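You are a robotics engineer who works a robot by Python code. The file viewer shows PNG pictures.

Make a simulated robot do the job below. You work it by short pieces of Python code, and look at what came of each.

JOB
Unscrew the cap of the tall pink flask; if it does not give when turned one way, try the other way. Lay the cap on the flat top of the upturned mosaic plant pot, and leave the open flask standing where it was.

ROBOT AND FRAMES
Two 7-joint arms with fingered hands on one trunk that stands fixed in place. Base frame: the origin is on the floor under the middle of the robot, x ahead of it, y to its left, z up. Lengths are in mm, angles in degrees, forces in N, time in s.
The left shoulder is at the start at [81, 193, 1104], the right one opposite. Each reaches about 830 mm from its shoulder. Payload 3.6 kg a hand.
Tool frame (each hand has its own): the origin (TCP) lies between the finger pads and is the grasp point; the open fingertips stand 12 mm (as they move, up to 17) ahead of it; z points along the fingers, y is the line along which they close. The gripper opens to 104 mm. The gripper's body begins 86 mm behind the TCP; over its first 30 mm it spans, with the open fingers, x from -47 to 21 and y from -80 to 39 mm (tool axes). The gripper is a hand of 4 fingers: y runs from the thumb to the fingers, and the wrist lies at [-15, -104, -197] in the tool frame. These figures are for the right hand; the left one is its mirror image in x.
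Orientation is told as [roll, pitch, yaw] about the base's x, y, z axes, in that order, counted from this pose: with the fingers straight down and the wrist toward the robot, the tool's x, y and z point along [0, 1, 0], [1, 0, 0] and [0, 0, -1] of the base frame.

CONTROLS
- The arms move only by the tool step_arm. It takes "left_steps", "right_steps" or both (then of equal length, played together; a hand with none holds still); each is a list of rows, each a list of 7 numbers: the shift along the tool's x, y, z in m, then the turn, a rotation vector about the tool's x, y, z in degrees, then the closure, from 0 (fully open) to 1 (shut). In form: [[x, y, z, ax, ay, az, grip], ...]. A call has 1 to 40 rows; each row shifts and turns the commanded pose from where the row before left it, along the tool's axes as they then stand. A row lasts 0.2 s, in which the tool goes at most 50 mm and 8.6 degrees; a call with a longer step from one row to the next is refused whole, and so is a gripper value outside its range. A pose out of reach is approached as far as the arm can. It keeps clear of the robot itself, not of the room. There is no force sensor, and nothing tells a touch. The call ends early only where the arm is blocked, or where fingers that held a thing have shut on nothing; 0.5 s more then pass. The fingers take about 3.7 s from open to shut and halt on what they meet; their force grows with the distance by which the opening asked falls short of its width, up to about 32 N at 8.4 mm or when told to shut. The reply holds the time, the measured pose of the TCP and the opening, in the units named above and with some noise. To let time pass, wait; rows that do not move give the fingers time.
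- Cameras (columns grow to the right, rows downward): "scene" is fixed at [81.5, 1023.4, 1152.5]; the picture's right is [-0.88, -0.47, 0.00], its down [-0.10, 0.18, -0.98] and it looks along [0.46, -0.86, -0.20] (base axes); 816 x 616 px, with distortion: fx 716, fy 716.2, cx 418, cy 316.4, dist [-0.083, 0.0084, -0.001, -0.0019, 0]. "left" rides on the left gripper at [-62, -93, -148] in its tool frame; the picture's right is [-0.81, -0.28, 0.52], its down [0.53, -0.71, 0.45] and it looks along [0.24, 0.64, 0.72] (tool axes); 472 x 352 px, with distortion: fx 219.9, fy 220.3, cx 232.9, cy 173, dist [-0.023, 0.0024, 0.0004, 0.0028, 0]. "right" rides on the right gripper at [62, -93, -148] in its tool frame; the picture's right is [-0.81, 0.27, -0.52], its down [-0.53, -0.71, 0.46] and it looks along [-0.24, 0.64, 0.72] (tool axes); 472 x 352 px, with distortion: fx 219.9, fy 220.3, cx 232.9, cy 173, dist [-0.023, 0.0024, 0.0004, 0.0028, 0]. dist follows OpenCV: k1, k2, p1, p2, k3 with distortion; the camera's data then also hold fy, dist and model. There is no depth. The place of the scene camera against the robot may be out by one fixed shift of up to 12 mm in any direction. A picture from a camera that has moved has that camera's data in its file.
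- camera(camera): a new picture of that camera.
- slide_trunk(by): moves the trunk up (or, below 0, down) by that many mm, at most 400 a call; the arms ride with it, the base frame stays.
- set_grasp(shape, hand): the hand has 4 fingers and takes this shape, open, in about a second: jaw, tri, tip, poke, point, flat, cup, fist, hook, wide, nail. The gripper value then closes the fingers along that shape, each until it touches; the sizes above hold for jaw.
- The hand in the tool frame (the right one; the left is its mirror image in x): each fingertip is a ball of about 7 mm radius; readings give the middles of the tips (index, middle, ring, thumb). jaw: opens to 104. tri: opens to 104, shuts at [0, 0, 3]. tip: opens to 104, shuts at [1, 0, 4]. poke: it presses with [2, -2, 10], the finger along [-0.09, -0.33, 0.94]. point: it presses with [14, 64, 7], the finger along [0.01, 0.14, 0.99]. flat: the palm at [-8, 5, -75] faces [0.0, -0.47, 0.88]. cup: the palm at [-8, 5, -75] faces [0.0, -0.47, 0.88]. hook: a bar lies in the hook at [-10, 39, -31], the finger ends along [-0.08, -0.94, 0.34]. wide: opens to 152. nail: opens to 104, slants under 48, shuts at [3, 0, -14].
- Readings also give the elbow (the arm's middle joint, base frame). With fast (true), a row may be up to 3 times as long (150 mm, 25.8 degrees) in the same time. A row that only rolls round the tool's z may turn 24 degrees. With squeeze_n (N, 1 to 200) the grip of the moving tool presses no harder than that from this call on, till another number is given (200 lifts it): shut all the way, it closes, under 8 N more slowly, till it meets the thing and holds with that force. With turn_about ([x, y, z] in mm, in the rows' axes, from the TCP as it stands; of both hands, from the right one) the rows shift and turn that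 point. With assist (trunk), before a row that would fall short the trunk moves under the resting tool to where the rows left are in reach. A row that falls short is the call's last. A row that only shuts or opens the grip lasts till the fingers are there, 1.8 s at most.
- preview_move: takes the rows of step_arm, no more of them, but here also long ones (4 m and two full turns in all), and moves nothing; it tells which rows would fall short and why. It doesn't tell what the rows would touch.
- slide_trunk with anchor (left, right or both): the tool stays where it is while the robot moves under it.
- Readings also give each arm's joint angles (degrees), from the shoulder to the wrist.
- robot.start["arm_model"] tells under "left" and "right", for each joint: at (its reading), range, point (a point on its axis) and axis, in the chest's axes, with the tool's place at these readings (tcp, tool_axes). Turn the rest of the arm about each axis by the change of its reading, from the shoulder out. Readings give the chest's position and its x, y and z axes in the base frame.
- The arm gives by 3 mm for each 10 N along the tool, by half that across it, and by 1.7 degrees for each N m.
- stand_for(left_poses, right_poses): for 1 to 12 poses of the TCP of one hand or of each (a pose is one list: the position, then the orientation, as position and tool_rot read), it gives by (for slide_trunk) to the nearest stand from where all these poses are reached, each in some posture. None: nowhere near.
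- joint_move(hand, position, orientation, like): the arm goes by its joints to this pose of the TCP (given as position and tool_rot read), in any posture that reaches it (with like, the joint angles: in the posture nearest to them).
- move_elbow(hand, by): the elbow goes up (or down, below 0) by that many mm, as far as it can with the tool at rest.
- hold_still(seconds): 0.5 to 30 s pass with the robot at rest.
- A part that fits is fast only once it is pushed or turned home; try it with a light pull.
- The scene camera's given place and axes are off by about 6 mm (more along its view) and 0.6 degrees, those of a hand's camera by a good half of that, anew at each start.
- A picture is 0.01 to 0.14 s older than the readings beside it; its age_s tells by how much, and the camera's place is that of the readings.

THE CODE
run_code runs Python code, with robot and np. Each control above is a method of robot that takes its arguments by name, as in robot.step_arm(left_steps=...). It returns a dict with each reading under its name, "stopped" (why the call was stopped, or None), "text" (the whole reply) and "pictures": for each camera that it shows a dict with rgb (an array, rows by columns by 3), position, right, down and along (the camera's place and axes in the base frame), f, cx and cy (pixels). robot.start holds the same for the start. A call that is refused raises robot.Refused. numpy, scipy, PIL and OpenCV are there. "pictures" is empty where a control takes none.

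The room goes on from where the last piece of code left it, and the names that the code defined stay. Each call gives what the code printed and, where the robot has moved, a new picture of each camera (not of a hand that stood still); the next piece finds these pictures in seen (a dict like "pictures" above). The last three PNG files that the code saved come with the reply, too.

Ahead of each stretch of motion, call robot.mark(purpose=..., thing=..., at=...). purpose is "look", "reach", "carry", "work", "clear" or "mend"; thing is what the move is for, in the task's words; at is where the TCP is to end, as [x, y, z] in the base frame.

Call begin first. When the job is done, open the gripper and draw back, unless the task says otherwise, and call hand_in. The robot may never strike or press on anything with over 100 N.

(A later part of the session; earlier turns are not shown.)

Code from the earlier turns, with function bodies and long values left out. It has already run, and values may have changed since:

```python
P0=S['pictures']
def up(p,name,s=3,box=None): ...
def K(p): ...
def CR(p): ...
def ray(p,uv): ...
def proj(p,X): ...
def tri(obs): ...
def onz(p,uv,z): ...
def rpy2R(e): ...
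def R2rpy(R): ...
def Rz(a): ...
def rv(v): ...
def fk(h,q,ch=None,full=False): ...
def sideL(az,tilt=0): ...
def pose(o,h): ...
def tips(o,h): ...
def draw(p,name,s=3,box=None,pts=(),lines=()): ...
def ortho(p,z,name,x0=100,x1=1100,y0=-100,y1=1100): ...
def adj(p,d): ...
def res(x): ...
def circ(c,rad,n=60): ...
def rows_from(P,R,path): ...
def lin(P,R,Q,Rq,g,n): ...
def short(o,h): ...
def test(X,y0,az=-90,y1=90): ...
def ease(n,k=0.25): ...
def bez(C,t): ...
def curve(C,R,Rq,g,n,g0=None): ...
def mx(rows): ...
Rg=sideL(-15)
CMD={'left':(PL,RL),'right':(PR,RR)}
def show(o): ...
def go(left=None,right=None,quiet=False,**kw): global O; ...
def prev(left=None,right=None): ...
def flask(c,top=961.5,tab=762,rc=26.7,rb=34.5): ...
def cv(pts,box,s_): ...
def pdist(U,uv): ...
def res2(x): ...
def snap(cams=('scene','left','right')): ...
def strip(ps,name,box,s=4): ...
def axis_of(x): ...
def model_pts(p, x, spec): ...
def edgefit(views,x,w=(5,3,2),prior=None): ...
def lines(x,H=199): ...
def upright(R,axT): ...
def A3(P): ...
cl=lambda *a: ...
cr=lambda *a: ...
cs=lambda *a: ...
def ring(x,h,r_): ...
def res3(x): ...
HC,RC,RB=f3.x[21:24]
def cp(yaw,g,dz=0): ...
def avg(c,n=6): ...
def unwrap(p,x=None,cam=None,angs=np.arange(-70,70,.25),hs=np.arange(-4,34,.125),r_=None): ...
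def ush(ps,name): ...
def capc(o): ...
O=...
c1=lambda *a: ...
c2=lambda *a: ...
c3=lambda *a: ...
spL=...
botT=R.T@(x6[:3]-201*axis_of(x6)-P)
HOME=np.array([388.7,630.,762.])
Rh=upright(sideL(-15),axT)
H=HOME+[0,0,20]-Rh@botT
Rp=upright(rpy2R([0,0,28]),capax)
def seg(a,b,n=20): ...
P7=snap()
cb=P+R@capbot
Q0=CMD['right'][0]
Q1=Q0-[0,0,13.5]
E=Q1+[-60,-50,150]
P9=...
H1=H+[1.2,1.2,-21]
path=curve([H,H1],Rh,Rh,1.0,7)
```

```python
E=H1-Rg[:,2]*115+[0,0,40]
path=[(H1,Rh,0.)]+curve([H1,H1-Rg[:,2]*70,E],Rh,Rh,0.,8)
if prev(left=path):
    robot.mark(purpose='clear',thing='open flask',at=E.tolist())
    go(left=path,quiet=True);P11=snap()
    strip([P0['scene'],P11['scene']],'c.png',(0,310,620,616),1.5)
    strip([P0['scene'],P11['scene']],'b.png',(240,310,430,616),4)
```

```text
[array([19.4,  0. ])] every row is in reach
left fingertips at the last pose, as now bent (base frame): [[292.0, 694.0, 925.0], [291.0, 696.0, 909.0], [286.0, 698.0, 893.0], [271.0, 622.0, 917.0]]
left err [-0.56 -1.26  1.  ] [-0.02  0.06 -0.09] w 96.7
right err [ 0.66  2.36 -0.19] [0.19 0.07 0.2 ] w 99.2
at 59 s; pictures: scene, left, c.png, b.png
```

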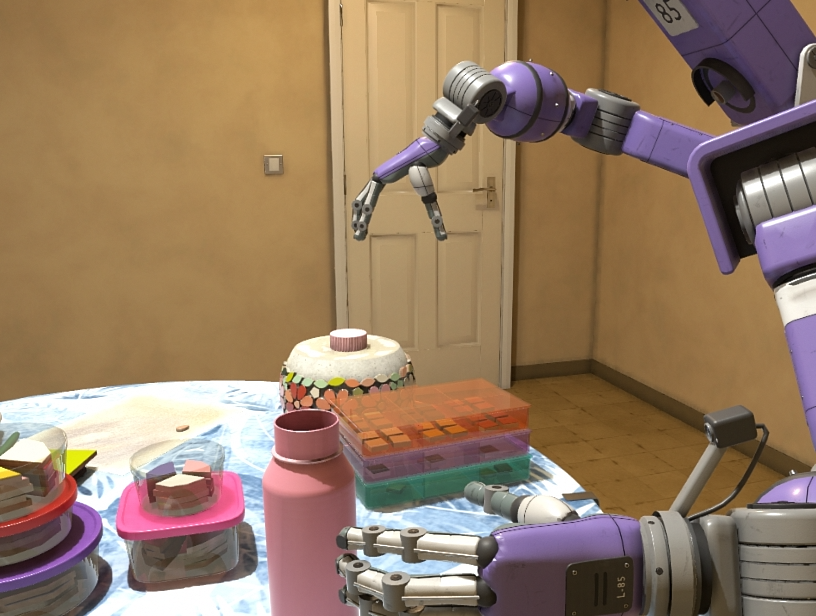

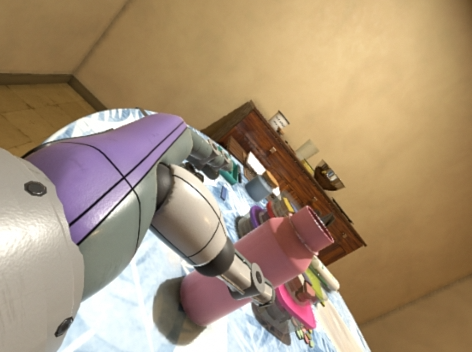

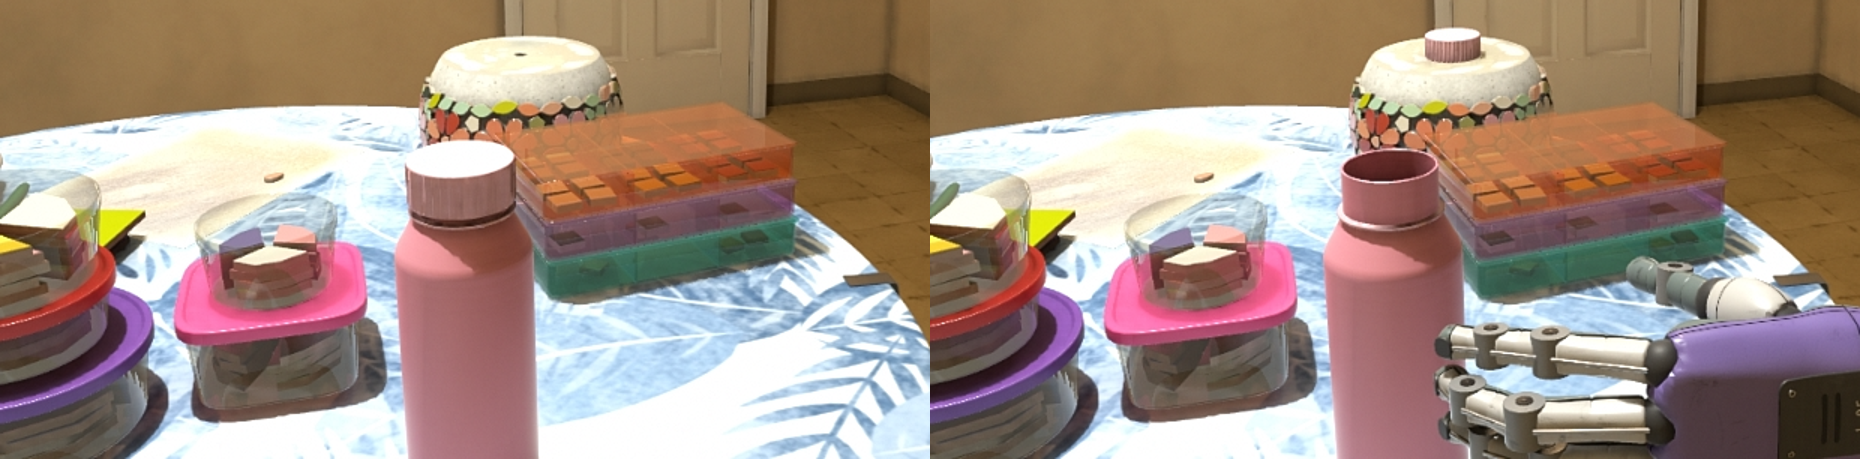

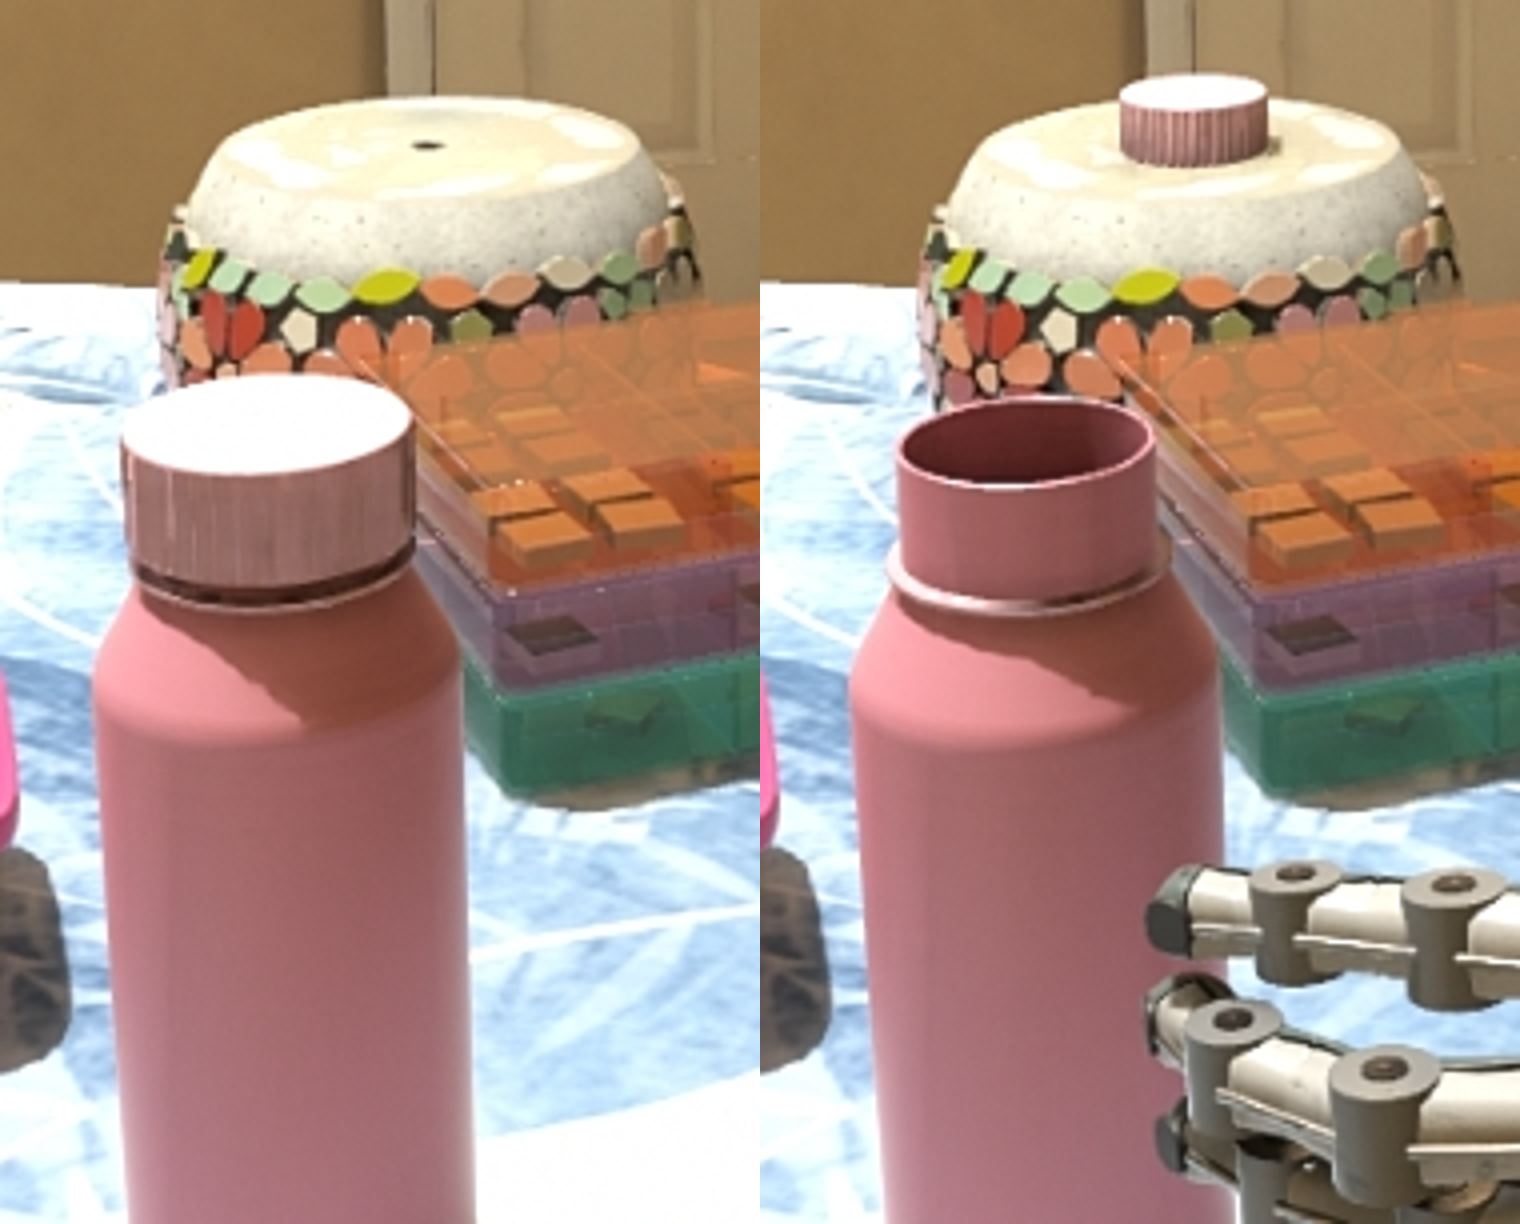

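Request:
hand_in()

```text
Handed in.
```

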